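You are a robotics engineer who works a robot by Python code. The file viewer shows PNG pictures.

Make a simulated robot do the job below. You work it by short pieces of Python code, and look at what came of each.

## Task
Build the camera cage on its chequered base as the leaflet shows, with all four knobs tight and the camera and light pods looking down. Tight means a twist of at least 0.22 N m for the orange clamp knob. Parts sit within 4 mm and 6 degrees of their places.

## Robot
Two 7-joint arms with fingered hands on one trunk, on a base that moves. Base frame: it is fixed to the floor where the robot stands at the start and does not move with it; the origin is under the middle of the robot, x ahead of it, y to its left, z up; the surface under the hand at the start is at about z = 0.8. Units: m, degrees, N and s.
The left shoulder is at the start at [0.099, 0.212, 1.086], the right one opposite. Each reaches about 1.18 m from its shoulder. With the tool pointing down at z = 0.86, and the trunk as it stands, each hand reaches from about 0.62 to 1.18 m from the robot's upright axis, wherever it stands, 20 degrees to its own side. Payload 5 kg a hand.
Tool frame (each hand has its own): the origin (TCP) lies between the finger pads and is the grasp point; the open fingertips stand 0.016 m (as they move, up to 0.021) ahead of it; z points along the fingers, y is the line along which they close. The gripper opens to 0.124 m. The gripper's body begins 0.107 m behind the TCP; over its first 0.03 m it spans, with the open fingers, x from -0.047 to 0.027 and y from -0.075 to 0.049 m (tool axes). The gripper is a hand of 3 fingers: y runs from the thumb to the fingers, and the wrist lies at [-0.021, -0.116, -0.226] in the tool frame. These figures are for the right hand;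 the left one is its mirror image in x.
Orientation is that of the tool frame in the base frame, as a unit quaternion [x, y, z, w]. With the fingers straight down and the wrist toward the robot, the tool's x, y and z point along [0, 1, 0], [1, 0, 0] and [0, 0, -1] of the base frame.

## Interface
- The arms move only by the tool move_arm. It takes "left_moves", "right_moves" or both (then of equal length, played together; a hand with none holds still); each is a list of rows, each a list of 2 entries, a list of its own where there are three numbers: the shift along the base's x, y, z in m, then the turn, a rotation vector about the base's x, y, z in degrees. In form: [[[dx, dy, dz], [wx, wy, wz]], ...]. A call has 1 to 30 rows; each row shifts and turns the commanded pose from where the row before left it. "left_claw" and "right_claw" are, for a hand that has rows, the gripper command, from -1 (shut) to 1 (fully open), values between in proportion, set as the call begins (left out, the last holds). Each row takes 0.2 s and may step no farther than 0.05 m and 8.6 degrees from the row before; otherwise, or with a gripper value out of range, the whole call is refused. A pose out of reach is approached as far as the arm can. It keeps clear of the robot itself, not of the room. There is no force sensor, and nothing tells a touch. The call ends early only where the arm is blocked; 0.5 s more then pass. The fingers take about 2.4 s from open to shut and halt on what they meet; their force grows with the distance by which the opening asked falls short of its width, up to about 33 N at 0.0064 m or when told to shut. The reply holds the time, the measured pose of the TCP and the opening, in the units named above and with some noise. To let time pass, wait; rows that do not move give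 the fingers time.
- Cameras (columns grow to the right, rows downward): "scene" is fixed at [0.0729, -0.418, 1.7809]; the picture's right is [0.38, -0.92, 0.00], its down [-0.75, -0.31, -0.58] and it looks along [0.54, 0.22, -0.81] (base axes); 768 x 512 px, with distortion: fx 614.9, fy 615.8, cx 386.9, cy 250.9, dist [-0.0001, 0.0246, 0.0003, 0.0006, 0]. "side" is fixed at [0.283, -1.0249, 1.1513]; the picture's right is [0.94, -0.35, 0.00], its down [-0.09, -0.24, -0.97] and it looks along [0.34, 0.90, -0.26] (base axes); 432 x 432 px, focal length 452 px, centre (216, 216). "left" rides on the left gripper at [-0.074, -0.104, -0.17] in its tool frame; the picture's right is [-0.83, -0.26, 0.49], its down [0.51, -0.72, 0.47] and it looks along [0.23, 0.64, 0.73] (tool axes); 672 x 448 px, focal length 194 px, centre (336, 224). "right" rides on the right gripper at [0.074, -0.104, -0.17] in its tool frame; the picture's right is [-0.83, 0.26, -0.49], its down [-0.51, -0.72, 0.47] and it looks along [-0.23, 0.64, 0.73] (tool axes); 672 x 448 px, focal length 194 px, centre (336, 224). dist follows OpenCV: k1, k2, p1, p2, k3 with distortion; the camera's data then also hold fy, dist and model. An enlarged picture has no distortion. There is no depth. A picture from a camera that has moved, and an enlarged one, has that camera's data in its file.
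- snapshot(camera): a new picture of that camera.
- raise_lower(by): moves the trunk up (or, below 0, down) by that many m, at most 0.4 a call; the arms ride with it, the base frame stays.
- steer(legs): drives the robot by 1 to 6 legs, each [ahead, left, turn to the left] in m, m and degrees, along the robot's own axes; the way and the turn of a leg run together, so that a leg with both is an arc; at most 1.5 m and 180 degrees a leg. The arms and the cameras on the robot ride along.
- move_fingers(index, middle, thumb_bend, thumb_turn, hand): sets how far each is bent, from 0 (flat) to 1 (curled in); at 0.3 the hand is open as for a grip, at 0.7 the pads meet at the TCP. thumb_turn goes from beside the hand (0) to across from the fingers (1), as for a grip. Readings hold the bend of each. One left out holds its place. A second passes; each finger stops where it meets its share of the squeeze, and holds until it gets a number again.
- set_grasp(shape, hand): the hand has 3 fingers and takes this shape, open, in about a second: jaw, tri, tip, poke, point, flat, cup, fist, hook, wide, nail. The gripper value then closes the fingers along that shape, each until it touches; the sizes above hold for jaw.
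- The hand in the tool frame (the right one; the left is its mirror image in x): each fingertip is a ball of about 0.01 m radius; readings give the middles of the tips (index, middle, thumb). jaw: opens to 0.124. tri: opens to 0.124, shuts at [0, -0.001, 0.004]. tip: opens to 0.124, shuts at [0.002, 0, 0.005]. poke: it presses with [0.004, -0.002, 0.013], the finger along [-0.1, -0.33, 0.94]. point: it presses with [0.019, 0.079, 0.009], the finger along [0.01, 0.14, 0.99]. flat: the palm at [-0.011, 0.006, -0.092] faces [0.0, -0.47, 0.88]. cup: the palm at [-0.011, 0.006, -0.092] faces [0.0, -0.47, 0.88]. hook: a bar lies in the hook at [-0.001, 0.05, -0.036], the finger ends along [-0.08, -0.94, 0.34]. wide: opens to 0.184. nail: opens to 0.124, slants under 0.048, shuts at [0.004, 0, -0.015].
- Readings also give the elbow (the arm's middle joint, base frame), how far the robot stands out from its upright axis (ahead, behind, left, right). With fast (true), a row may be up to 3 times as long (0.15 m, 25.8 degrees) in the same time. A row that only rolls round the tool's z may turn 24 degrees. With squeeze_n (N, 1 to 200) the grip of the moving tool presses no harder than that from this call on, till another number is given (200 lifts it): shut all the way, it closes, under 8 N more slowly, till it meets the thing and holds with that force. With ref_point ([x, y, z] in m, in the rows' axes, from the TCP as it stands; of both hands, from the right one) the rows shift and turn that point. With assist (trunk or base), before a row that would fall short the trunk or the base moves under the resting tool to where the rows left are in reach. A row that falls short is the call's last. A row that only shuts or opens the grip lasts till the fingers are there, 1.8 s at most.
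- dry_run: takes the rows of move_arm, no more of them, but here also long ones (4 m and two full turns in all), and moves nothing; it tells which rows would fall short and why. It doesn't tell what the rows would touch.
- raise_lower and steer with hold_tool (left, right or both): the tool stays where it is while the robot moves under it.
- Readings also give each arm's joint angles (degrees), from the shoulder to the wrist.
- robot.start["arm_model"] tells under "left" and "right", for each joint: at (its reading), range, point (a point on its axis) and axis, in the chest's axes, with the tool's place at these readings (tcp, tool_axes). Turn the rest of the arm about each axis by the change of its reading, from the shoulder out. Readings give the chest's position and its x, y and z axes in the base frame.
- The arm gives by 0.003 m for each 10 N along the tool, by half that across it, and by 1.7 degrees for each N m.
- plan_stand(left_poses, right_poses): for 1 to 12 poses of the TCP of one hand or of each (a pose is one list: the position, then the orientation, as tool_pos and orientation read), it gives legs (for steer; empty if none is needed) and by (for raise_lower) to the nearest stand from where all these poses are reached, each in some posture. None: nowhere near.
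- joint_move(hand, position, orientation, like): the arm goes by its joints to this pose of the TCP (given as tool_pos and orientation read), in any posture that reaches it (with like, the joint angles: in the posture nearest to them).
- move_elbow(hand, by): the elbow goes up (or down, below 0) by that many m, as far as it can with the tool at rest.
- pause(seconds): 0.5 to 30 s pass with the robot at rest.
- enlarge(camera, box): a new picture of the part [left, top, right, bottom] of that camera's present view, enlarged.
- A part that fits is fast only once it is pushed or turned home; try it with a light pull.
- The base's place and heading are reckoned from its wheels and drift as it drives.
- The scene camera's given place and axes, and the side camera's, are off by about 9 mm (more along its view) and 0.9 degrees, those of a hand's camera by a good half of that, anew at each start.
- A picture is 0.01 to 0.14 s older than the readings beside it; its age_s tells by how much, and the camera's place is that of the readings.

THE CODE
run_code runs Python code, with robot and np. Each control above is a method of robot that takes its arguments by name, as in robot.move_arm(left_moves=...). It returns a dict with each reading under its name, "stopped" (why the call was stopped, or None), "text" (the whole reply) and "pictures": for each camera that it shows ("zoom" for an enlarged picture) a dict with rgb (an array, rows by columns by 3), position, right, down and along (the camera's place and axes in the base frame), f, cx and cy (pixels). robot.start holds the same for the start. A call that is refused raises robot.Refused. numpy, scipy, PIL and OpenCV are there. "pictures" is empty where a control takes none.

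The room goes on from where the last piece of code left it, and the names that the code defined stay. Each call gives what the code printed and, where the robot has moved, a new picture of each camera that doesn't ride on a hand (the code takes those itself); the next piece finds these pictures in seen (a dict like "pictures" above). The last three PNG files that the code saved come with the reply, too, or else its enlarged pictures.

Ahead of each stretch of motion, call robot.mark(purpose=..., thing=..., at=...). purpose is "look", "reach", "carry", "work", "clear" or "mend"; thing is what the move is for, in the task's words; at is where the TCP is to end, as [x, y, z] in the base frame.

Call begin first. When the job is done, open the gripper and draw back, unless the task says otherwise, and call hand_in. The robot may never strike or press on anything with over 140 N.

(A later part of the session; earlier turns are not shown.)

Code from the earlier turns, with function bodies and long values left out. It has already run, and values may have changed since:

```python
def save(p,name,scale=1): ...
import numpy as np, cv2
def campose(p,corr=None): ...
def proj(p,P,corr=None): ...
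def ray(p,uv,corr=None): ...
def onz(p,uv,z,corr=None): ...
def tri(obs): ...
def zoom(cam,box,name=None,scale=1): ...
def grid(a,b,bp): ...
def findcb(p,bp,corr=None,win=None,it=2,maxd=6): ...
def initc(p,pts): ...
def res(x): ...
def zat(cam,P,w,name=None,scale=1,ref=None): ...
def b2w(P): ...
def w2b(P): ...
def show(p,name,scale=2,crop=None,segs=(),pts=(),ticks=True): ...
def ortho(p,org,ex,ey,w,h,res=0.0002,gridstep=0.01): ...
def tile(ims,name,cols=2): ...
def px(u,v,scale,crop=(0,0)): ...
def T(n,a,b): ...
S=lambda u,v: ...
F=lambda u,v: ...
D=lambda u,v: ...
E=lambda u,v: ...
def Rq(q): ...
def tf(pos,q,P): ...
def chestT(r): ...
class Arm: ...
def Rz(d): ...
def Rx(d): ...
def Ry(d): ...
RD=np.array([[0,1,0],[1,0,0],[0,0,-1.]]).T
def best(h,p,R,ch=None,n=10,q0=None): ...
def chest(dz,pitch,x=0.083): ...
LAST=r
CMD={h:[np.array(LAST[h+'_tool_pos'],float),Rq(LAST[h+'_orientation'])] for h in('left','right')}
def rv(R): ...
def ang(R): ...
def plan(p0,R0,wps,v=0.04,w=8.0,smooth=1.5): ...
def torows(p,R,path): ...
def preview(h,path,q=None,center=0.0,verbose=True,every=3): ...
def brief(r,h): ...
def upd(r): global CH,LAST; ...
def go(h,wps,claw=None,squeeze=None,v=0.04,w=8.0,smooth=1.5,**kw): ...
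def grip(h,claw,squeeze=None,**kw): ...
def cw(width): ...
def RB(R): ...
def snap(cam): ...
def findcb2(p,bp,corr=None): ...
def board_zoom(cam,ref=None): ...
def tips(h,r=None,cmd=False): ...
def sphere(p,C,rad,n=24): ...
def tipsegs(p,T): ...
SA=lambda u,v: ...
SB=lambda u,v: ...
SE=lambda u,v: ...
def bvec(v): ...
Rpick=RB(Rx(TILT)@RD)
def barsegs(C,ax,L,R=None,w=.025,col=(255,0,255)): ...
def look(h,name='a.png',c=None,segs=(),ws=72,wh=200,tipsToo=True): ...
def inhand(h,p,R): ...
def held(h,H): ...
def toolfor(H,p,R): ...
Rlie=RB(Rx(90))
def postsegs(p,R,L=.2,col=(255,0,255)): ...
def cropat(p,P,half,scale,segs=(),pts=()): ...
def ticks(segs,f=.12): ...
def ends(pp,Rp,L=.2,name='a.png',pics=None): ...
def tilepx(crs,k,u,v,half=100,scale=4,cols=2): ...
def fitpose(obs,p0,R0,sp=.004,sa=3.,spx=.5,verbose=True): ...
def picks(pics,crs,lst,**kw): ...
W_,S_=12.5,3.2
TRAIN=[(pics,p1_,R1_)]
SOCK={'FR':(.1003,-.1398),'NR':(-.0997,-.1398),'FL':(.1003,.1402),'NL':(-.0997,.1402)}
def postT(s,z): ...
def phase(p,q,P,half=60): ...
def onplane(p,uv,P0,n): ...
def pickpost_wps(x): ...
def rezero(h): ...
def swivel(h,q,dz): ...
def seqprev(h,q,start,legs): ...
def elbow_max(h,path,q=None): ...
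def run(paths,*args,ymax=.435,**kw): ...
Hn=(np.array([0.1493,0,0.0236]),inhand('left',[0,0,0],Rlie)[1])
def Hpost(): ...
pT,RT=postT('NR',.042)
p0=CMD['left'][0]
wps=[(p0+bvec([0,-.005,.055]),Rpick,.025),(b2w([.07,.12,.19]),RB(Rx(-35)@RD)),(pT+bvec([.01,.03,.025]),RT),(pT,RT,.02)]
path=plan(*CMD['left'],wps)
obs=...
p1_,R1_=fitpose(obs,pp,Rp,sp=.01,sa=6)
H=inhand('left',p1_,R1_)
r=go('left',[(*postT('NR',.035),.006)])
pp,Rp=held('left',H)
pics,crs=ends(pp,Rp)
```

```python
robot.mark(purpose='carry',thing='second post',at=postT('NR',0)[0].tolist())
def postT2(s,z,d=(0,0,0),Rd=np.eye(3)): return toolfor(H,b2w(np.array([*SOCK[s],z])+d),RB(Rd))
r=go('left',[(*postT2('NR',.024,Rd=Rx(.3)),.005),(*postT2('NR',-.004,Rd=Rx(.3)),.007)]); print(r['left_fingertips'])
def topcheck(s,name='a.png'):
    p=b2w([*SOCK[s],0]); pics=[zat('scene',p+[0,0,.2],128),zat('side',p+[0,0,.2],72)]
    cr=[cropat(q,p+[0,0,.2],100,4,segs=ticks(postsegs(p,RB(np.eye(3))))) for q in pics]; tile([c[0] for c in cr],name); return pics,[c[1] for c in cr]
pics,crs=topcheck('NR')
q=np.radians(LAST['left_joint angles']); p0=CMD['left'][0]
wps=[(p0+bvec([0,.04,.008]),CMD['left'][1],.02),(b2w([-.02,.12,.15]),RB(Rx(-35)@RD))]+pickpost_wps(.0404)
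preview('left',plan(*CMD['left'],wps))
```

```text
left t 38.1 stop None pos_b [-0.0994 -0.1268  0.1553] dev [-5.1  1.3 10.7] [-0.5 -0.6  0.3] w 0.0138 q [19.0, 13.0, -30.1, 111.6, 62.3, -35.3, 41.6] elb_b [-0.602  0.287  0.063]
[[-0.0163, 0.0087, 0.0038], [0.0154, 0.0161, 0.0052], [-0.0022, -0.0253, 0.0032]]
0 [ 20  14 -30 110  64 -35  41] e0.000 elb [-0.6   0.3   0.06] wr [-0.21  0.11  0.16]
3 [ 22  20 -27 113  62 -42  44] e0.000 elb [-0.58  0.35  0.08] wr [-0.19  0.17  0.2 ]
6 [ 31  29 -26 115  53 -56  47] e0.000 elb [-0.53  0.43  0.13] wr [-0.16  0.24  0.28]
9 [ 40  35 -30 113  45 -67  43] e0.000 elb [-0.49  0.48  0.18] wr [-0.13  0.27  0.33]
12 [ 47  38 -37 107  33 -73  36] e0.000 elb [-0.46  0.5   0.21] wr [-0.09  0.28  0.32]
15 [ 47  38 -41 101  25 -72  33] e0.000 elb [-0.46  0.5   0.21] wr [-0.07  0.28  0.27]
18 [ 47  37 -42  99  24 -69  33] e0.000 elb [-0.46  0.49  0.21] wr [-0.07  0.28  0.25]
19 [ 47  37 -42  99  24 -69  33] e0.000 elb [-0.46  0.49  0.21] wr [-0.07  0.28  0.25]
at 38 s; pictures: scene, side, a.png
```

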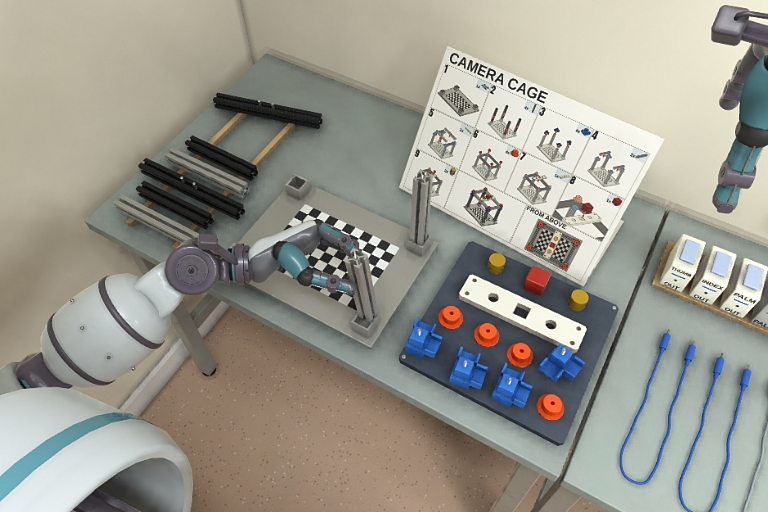

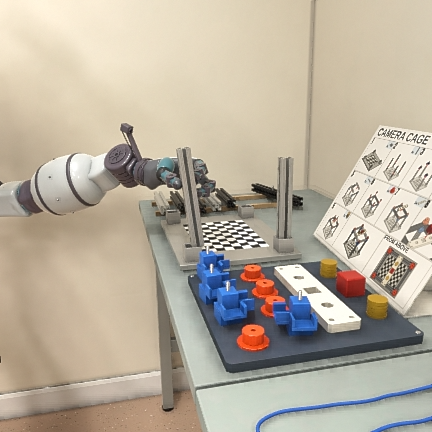

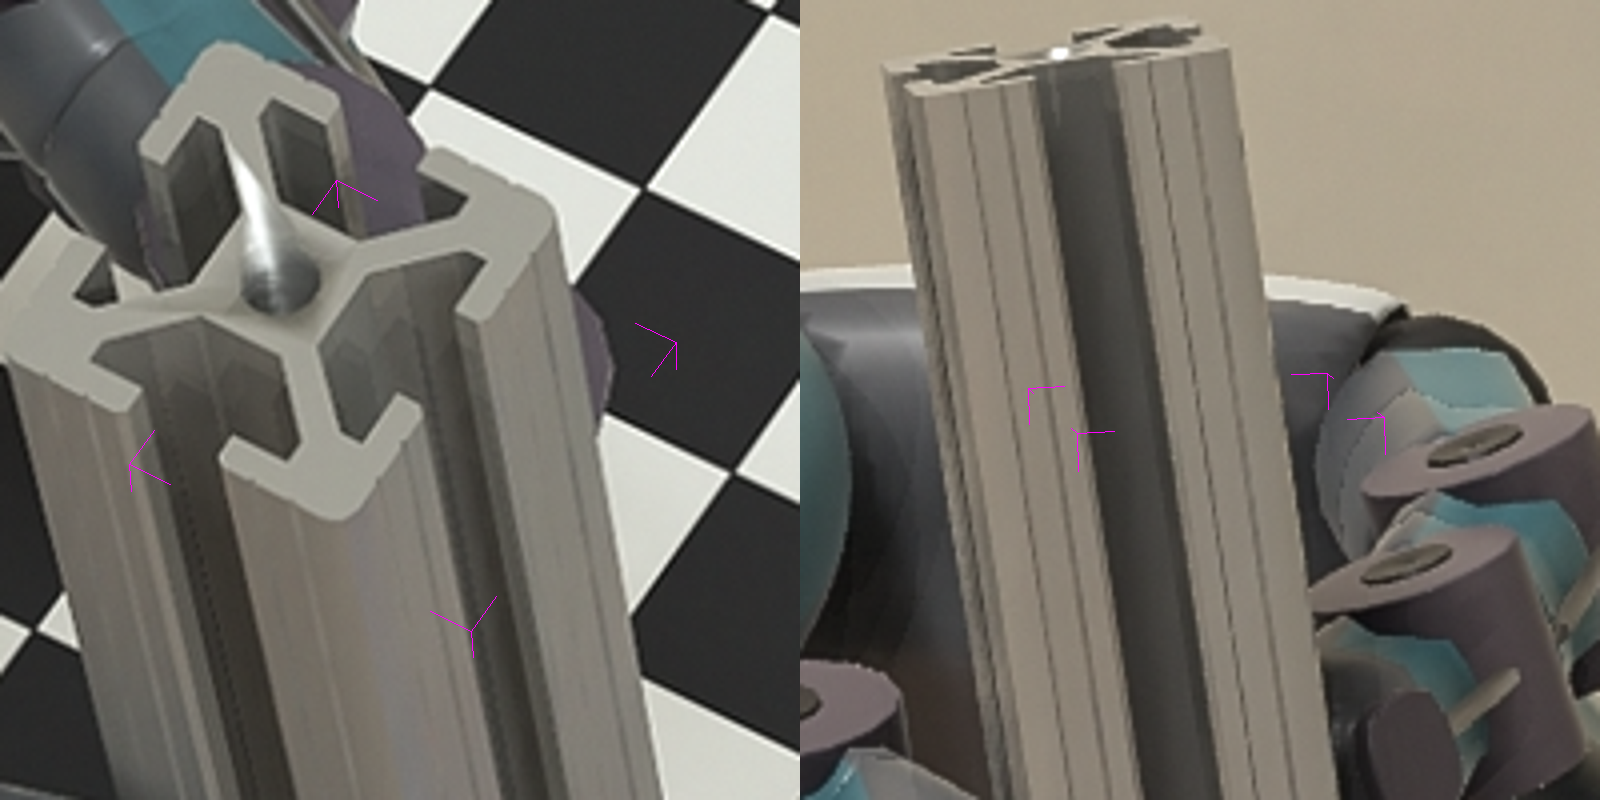

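```python
pp=b2w([*SOCK['NR'],.028]); Rp=RB(Ry(-3.5)@Rx(-1.5)); pics,crs=ends(pp,Rp)
a,b,e=look('left','b.png')
```

```text
at 38 s; pictures: a.png, b.png
```

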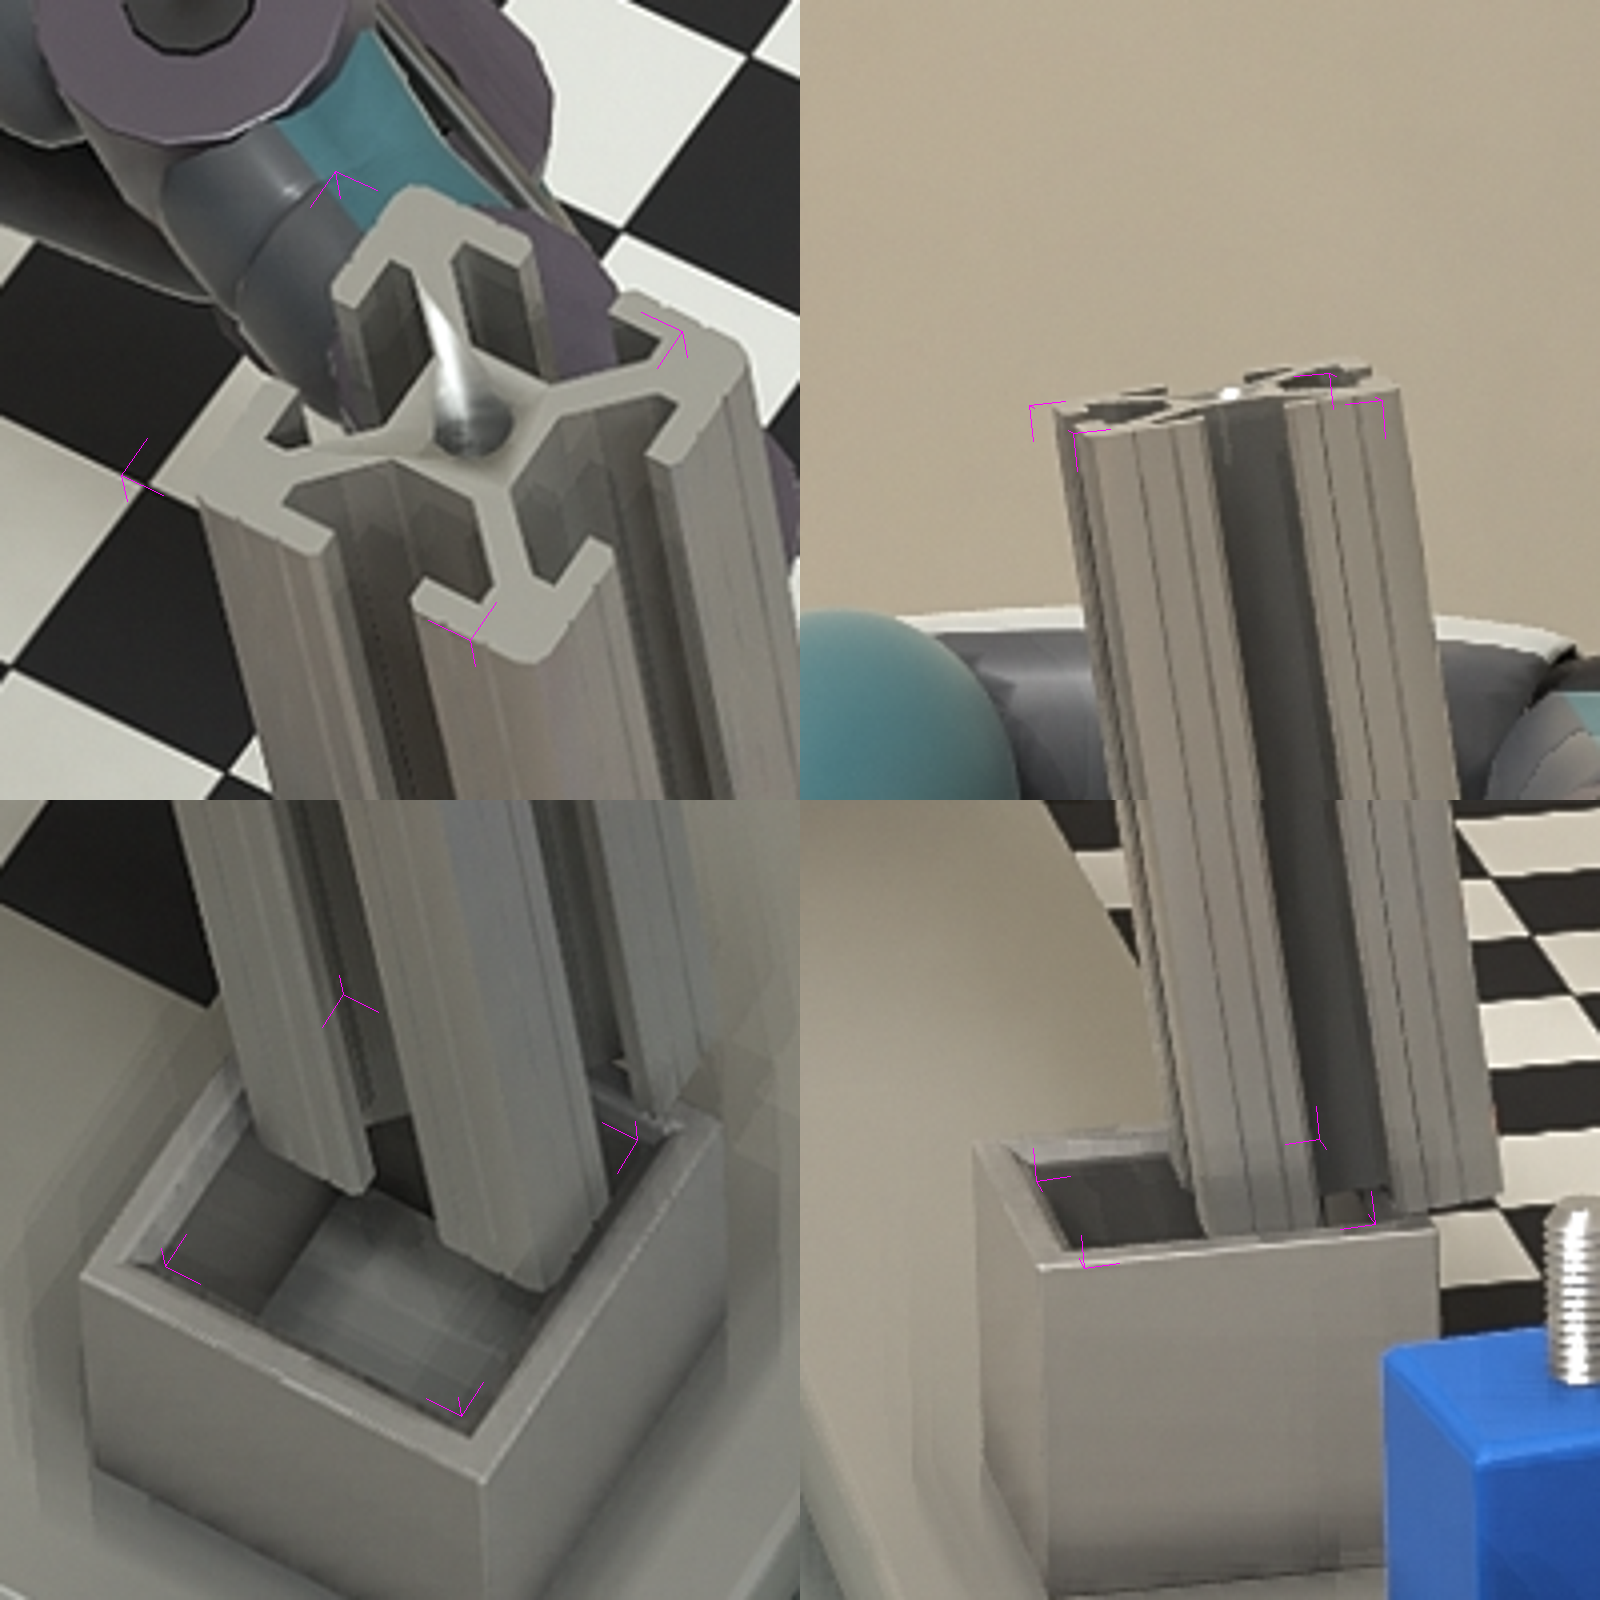

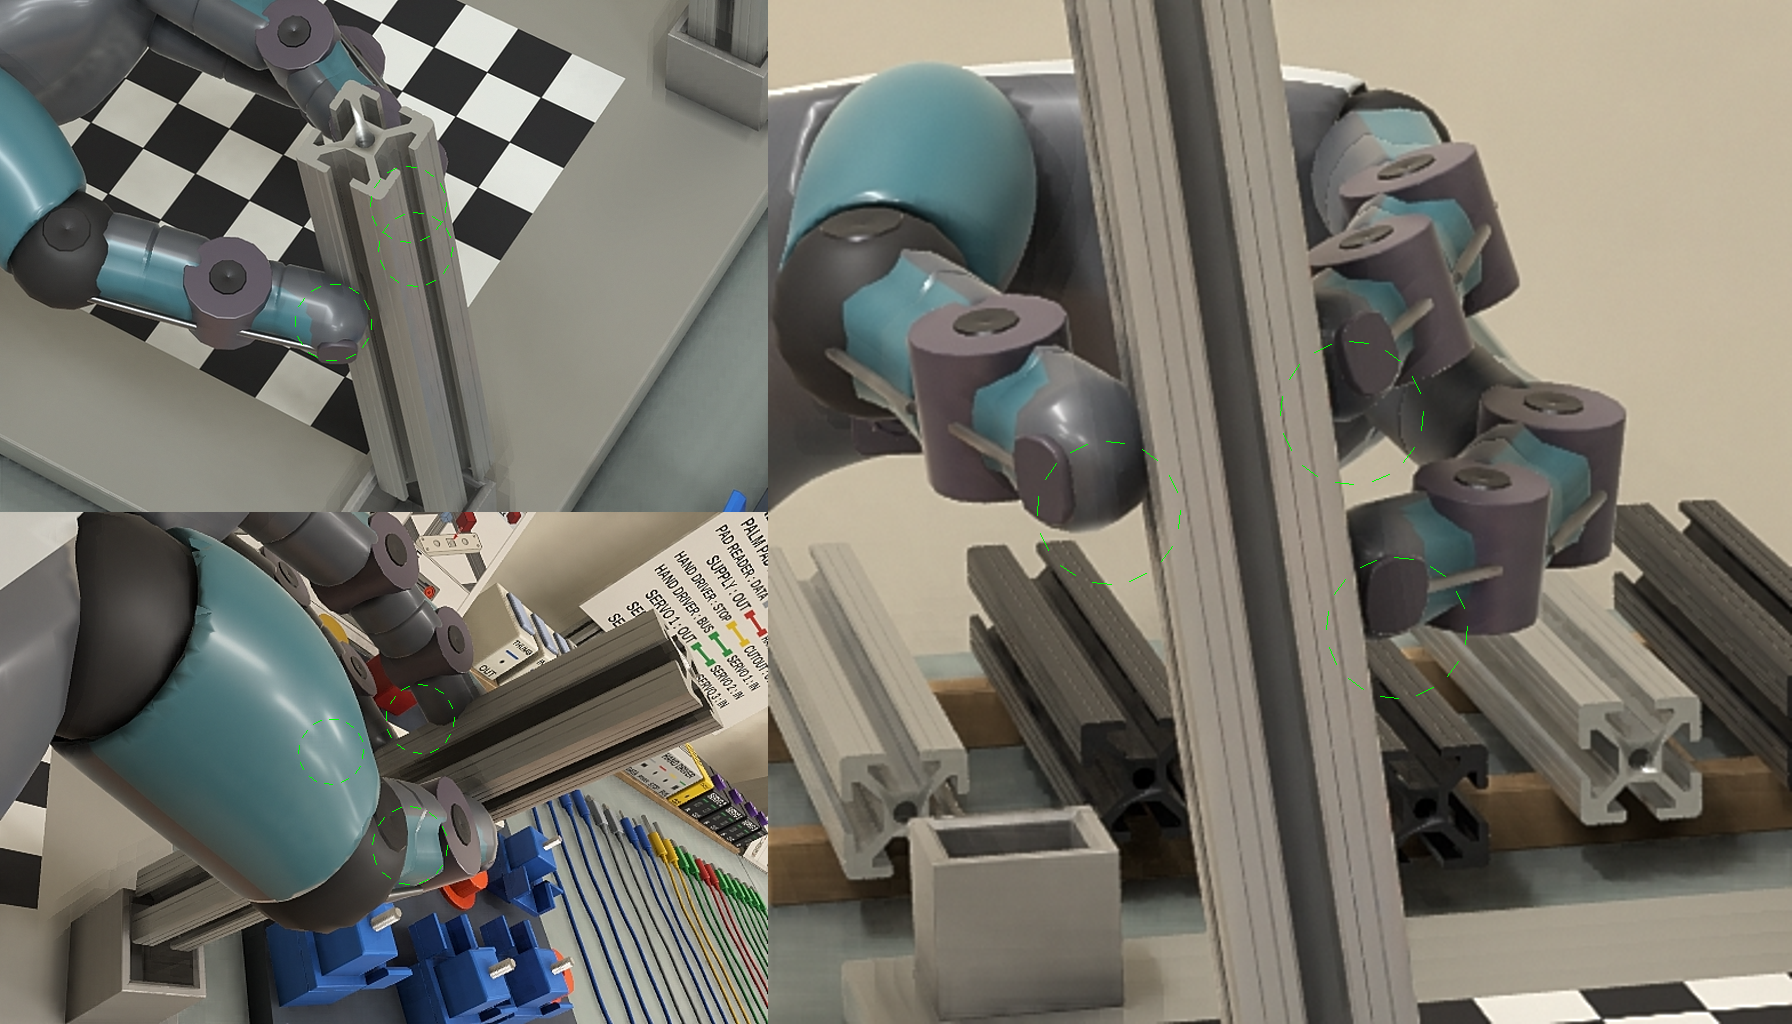

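```python
p0=CMD['left'][0]
robot.mark(purpose='mend',thing='second post',at=(p0+[0,0,.017]).tolist())
r=go('left',[(p0+[0,0,.017],None,.006)],claw=-1,squeeze=20); print(r['left_fingertips'],r['left_bend'])
pp=b2w([SOCK['NR'][0]+.005,SOCK['NR'][1]-.003,.036]); Rp=RB(Ry(-3.5)); pics,crs=ends(pp,Rp)
```

```text
left t 39.4 stop None pos_b [-0.0966 -0.1268  0.1654] dev [-2.4  0.9  3.8] [ 0.1 -0.2  0.2] w 0.0156 q [19.4, 12.5, -29.6, 112.9, 59.7, -37.3, 44.3] elb_b [-0.597  0.288  0.061]
[[-0.0075, 0.0118, 0.0043], [0.0148, 0.0129, 0.0049], [-0.0058, -0.0252, 0.004]] [0.69, 0.68, 0.61, 0.99]
at 39 s; pictures: scene, side, a.png
```

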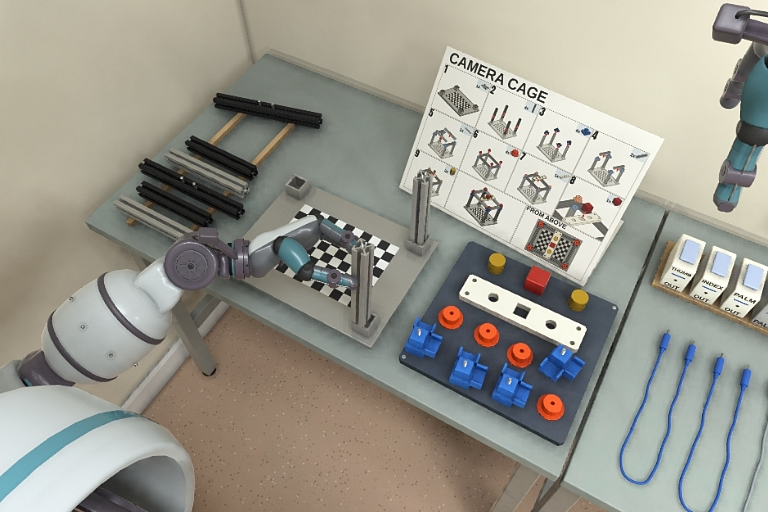

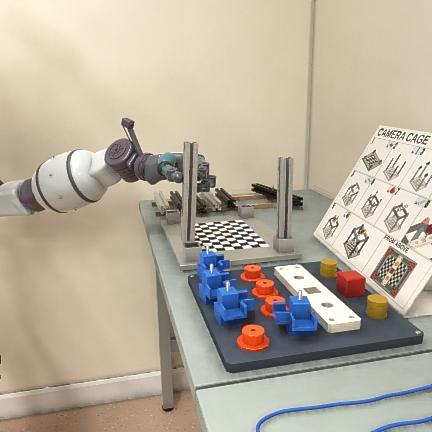

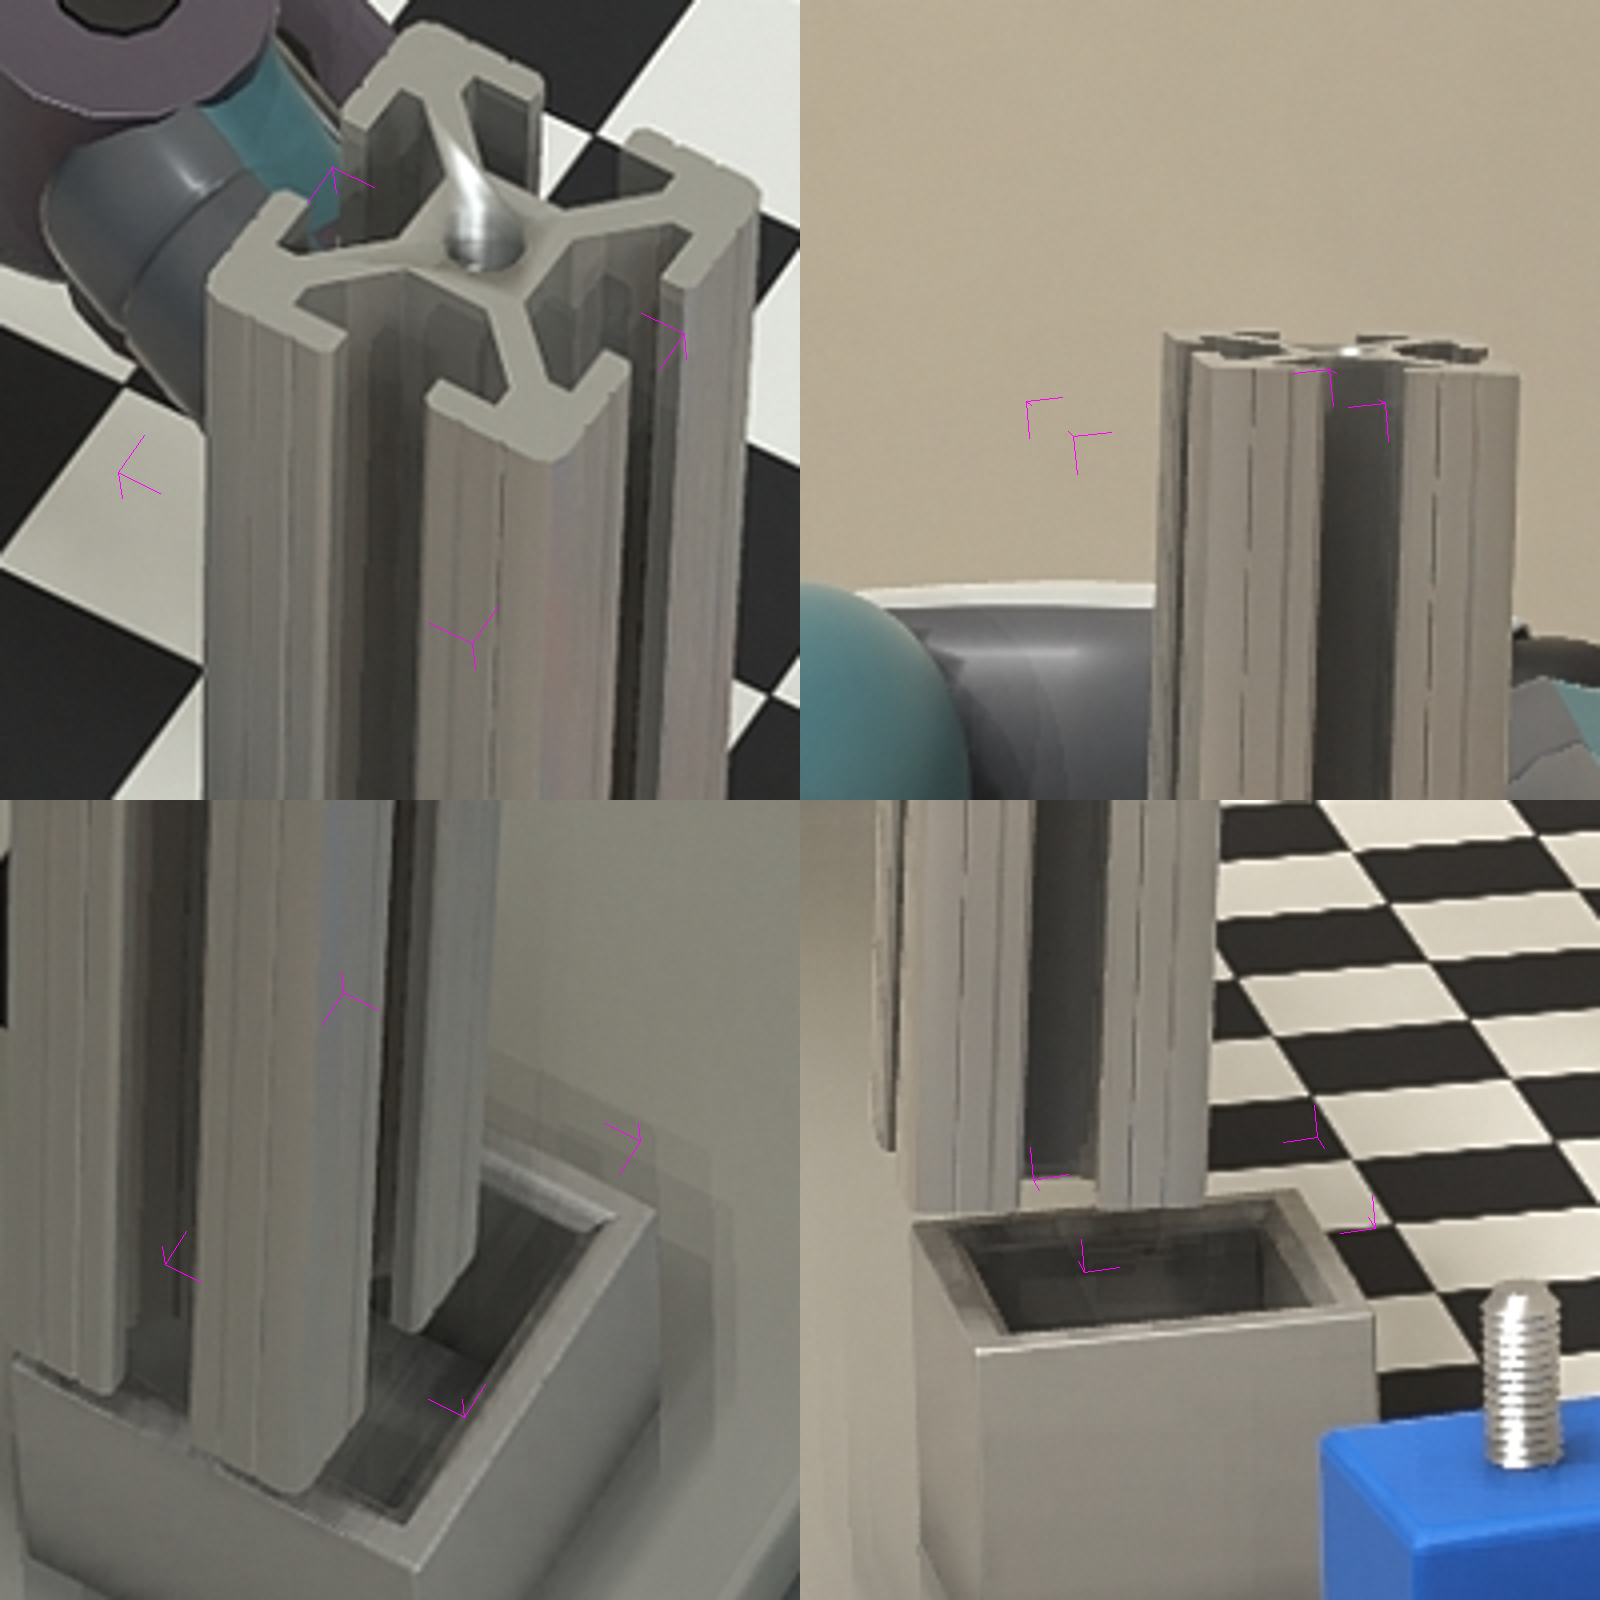

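```python
obs=picks(pics,crs,[(0,(-W_,S_,200),331,355),(0,(-W_,-S_,200),426,401),(0,(-S_,-W_,200),632,363),(0,(S_,-W_,200),684,290),(0,(W_,-S_,200),639,126),(0,(W_,S_,200),544,78),(0,(S_,W_,200),340,116),(0,(-S_,W_,200),277,189),
 (1,(-S_,-W_,200),1325,368),(1,(S_,-W_,200),1405,371),(2,(-W_,S_,0),110,1399),(2,(-W_,-S_,0),191,1441),(2,(-S_,-W_,0),365,1410),(2,(S_,-W_,0),417,1334),(3,(-S_,-W_,0),1018,1211),(3,(S_,-W_,0),1096,1209)])
p1_,R1_=fitpose(obs,pp,Rp,sp=.02,sa=10); print(w2b(p1_),w2b(p1_+R1_[:,2]*.2),np.degrees(rv(RB(np.eye(3)).T@R1_)))
print('socket',[w2b(tri([(pics[2],tilepx(crs,2,*a_)),(pics[3],tilepx(crs,3,*b_))])[0]) for a_,b_ in [((415,1571),(977,1352)),((656,1213),(1373,1314))]])
H=inhand('left',p1_,R1_)
robot.mark(purpose='mend',thing='second post',at=postT('NR',.033)[0].tolist())
r=go('left',[(*postT('NR',.037),.004),(*postT('NR',.033),.004)],w=2); print(r['left_fingertips'])
pp,Rp=held('left',H); pics,crs=ends(pp,Rp)
```

```text
shift_b mm [-13.62   5.22   3.57] rot_b [ 1.32  7.02 -0.16] res px [0.1 1.1 0.6 1.  1.  0.7 0.9 1.2 1.  0.9 0.5 0.7 1.7 1.2 0.7 0.4]
[-0.1083 -0.1376  0.0396] [-0.096  -0.1422  0.2391] [ 1.3187  3.5226 -0.2033]
socket [array([-0.1169, -0.1569,  0.0296]), array([-0.0832, -0.1571,  0.0298])]
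left t 40.9 stop None pos_b [-0.0958 -0.1261  0.1604] dev [-2.7  1.   5. ] [-0.1 -0.1 -0.1] w 0.0155 q [19.5, 13.8, -30.9, 111.0, 66.3, -32.4, 36.8] elb_b [-0.597  0.297  0.063]
[[-0.0075, 0.0118, 0.0043], [0.0148, 0.0129, 0.0049], [-0.0051, -0.0248, 0.0037]]
at 41 s; pictures: scene, side, a.png
```

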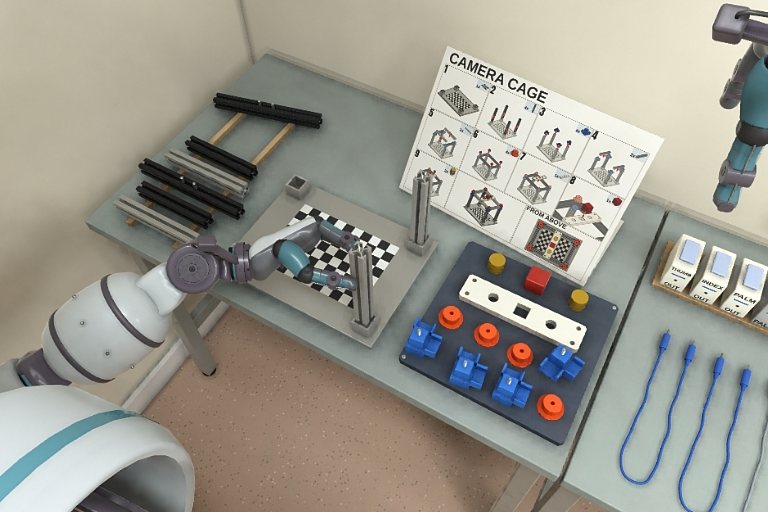

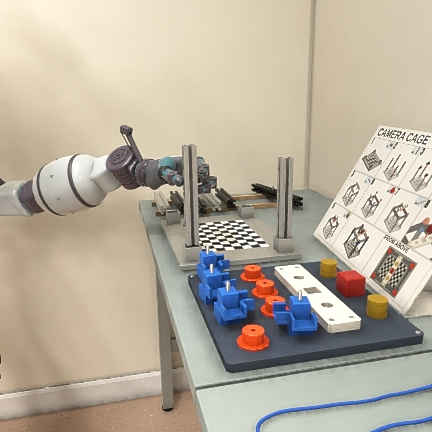

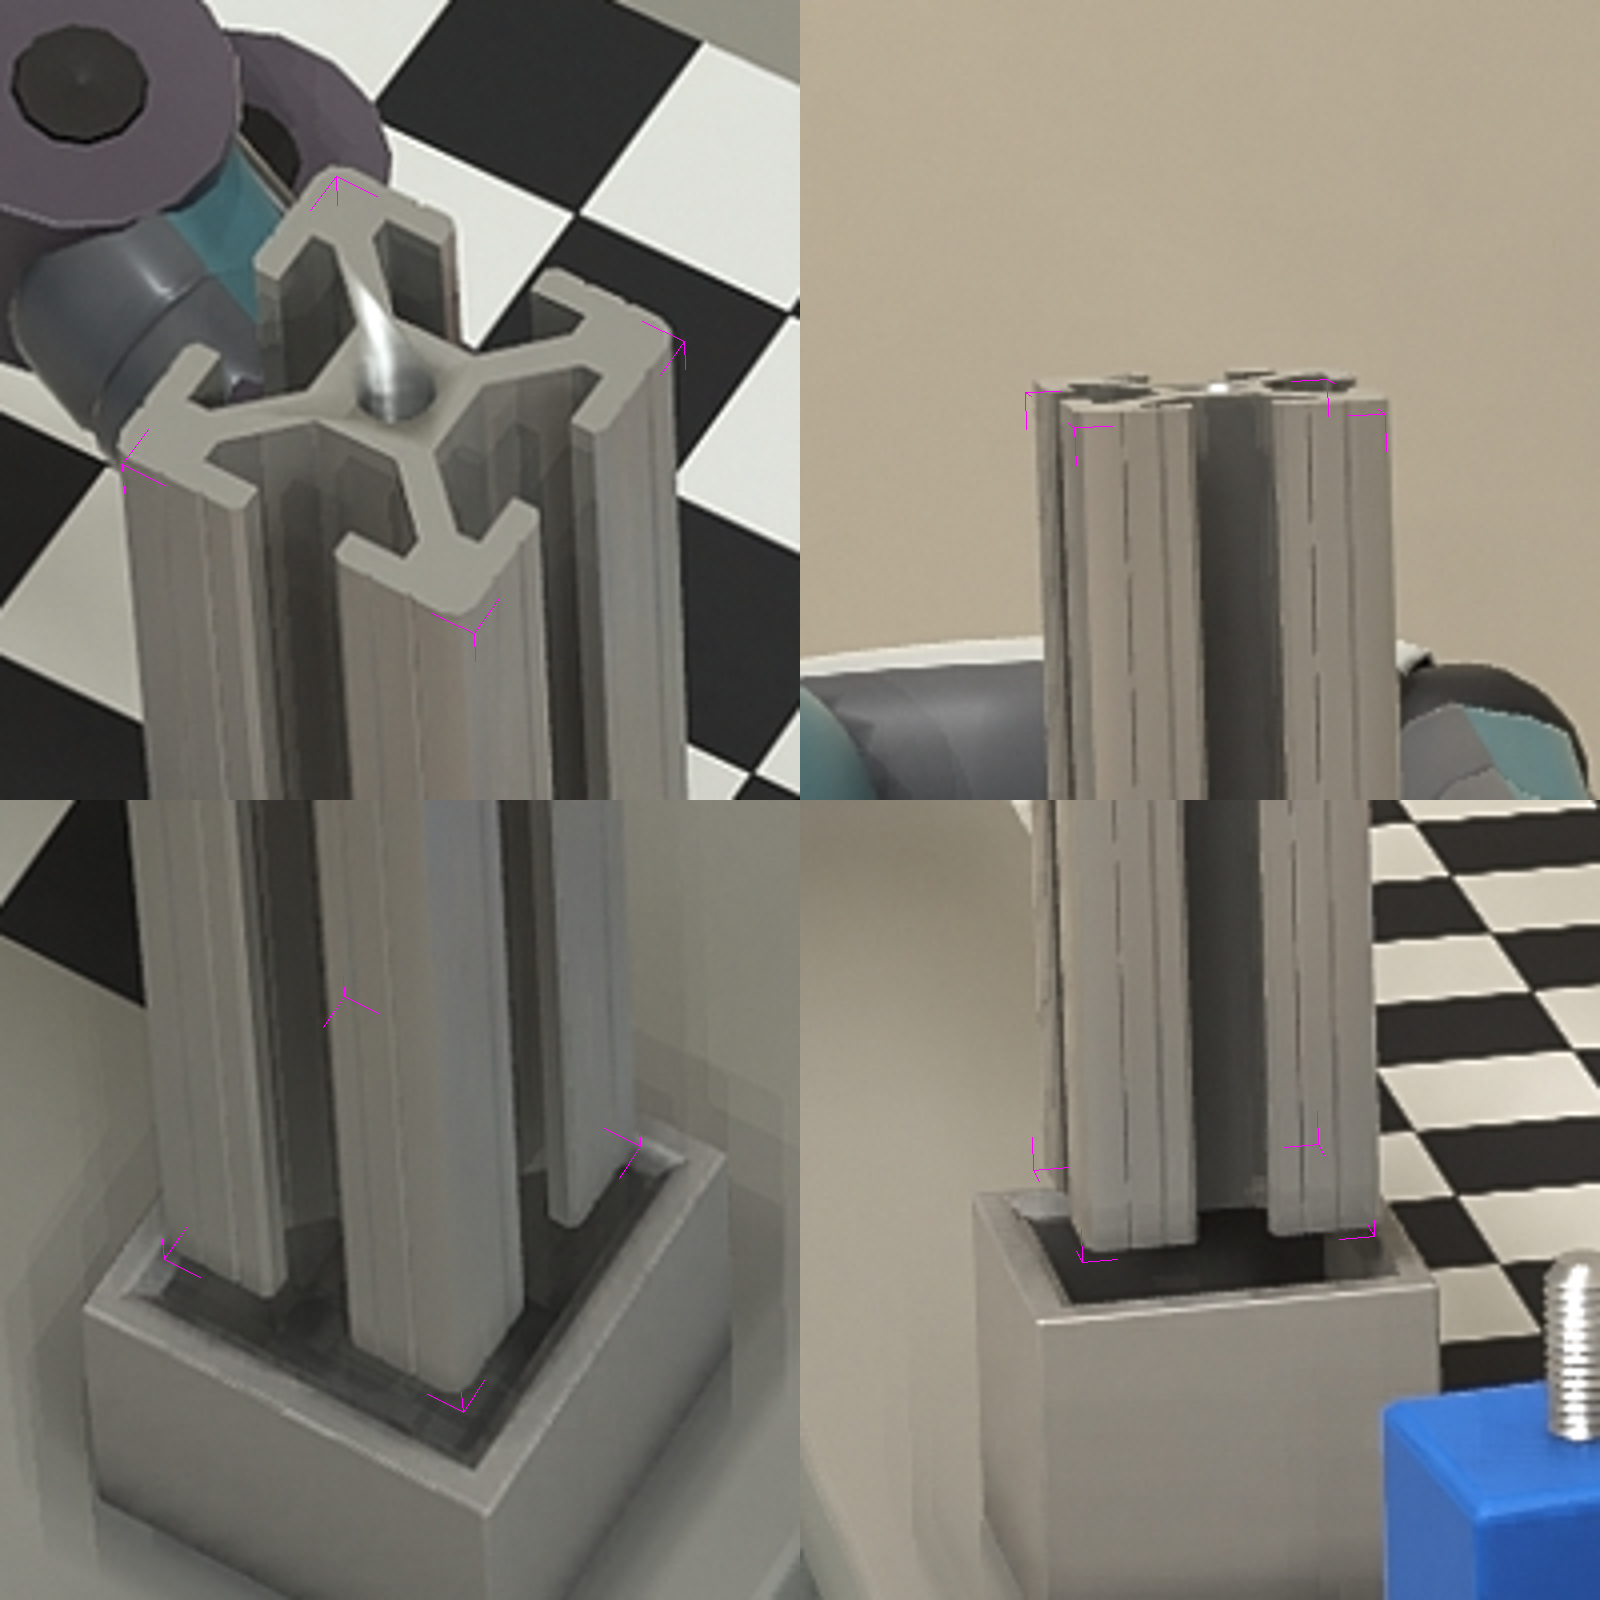

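```python
obs=picks(pics,crs,[(0,(-W_,S_,200),243,511),(0,(-W_,-S_,200),335,553),(0,(-S_,-W_,200),540,511),(0,(S_,-W_,200),593,435),(0,(W_,-S_,200),553,267),(0,(W_,S_,200),455,218),(0,(S_,W_,200),255,261),(0,(-S_,W_,200),200,342),
 (1,(-S_,-W_,200),1193,408),(1,(S_,-W_,200),1272,405),(2,(-W_,S_,0),271,1298),(2,(-W_,-S_,0),350,1339),(2,(-S_,-W_,0),524,1306),(2,(S_,-W_,0),575,1229),(3,(-S_,-W_,0),1195,1243),(3,(S_,-W_,0),1270,1236)])
p1_,R1_=fitpose(obs,pp,Rp,sp=.02,sa=10); print(w2b(p1_),w2b(p1_+R1_[:,2]*.2))
SOCK['NR']=(-.1,-.14)
H=inhand('left',p1_,R1_)
r=go('left',[(*postT('NR',.0315),.002),(*postT('NR',.022),.003)],w=2); print(r['left_fingertips'])
pp,Rp=held('left',H); pics,crs=ends(pp,Rp)
```

```text
shift_b mm [0.68 0.42 0.83] rot_b [-0.06 -0.08 -1.05] res px [0.6 0.6 1.2 1.8 0.6 2.2 0.9 1.3 0.9 0.7 0.4 0.5 1.7 0.9 0.5 0.3]
[-0.099  -0.1394  0.0338] [-0.0993 -0.1392  0.2338]
left t 42.6 stop None pos_b [-0.0972 -0.1266  0.1541] dev [-3.   1.2 10.5] [-0.6 -0.4 -0.1] w 0.0155 q [18.8, 13.6, -31.0, 110.6, 66.4, -30.8, 35.8] elb_b [-0.602  0.293  0.066]
[[-0.0075, 0.0118, 0.0043], [0.0156, 0.0143, 0.0057], [-0.0056, -0.0255, 0.0033]]
at 43 s; pictures: scene, side, a.png
```

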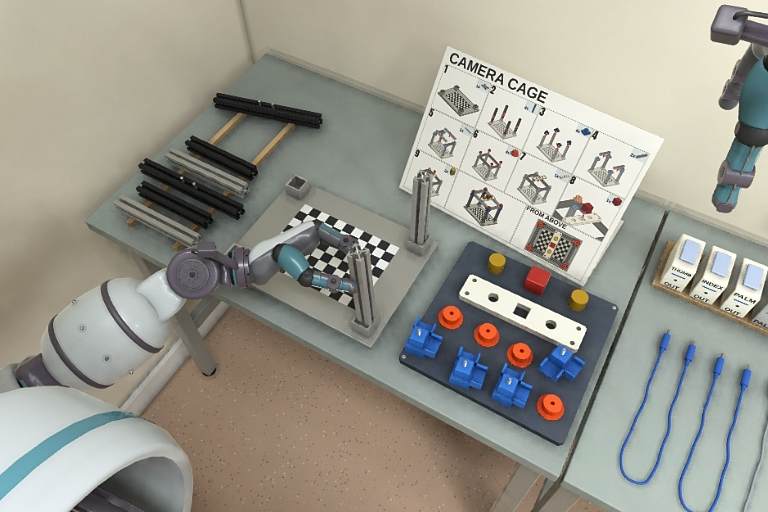

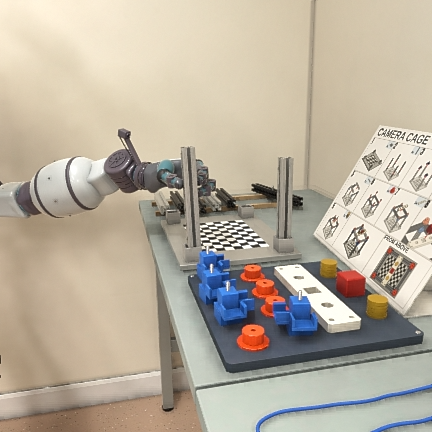

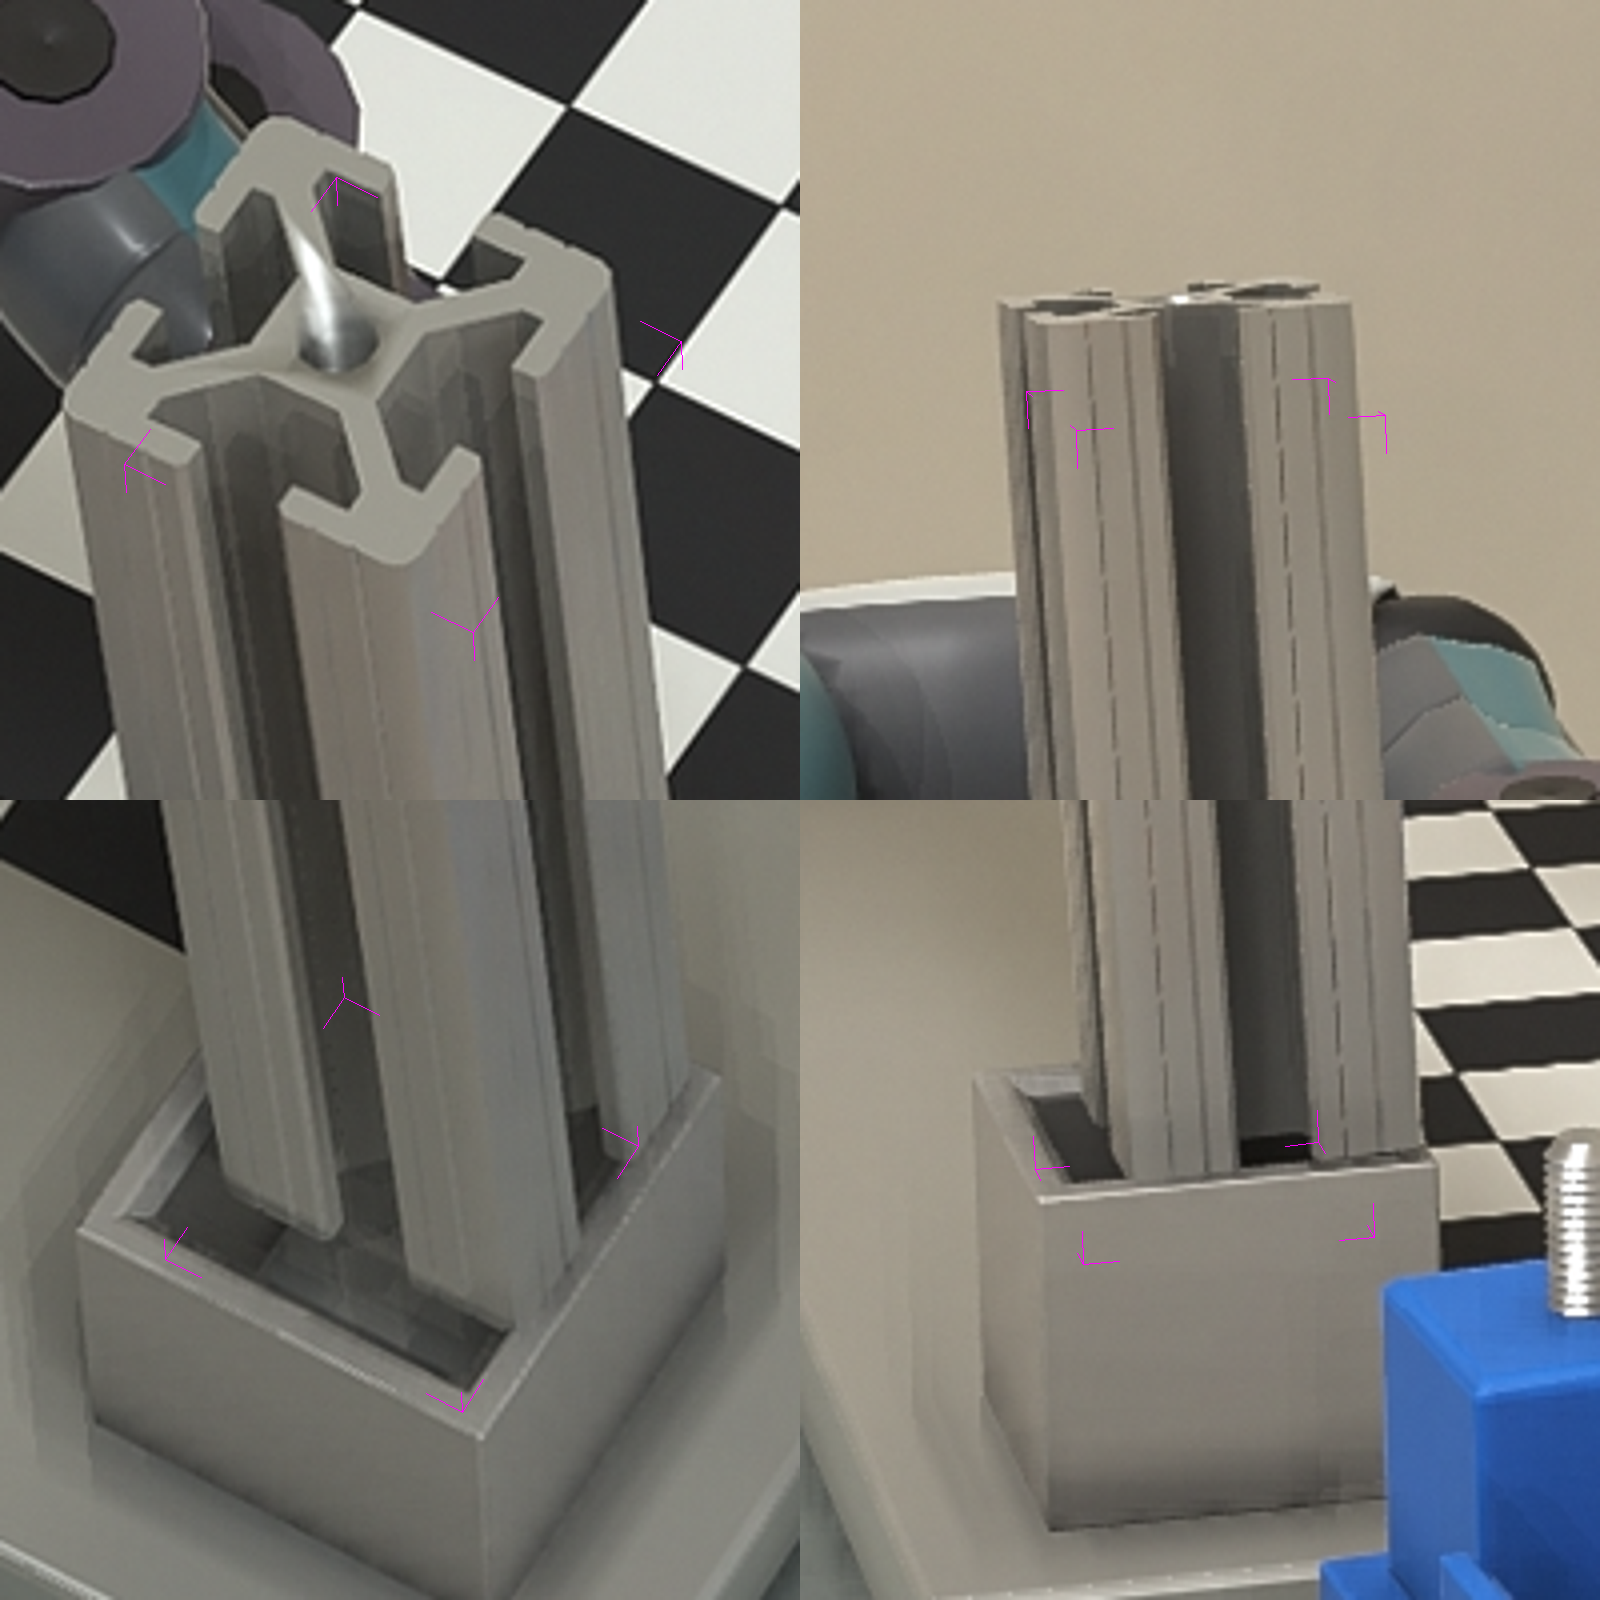

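```python
robot.mark(purpose='mend',thing='second post',at=postT('NR',.029)[0].tolist())
r=go('left',[(*postT('NR',.0285),.003)],w=2,smooth=1); print(r['left_fingertips'])
pp,Rp=held('left',H); pics,crs=ends(pp,Rp)
```

```text
left t 43.7 stop None pos_b [-0.0967 -0.127   0.1554] dev [-2.6  0.8  5.3] [-0.2 -0.2 -0. ] w 0.0155 q [18.7, 13.4, -30.9, 111.0, 65.2, -31.4, 36.9] elb_b [-0.604  0.293  0.058]
[[-0.0075, 0.0118, 0.0043], [0.0156, 0.0143, 0.0057], [-0.0036, -0.0248, 0.0038]]
at 44 s; pictures: scene, side, a.png
```

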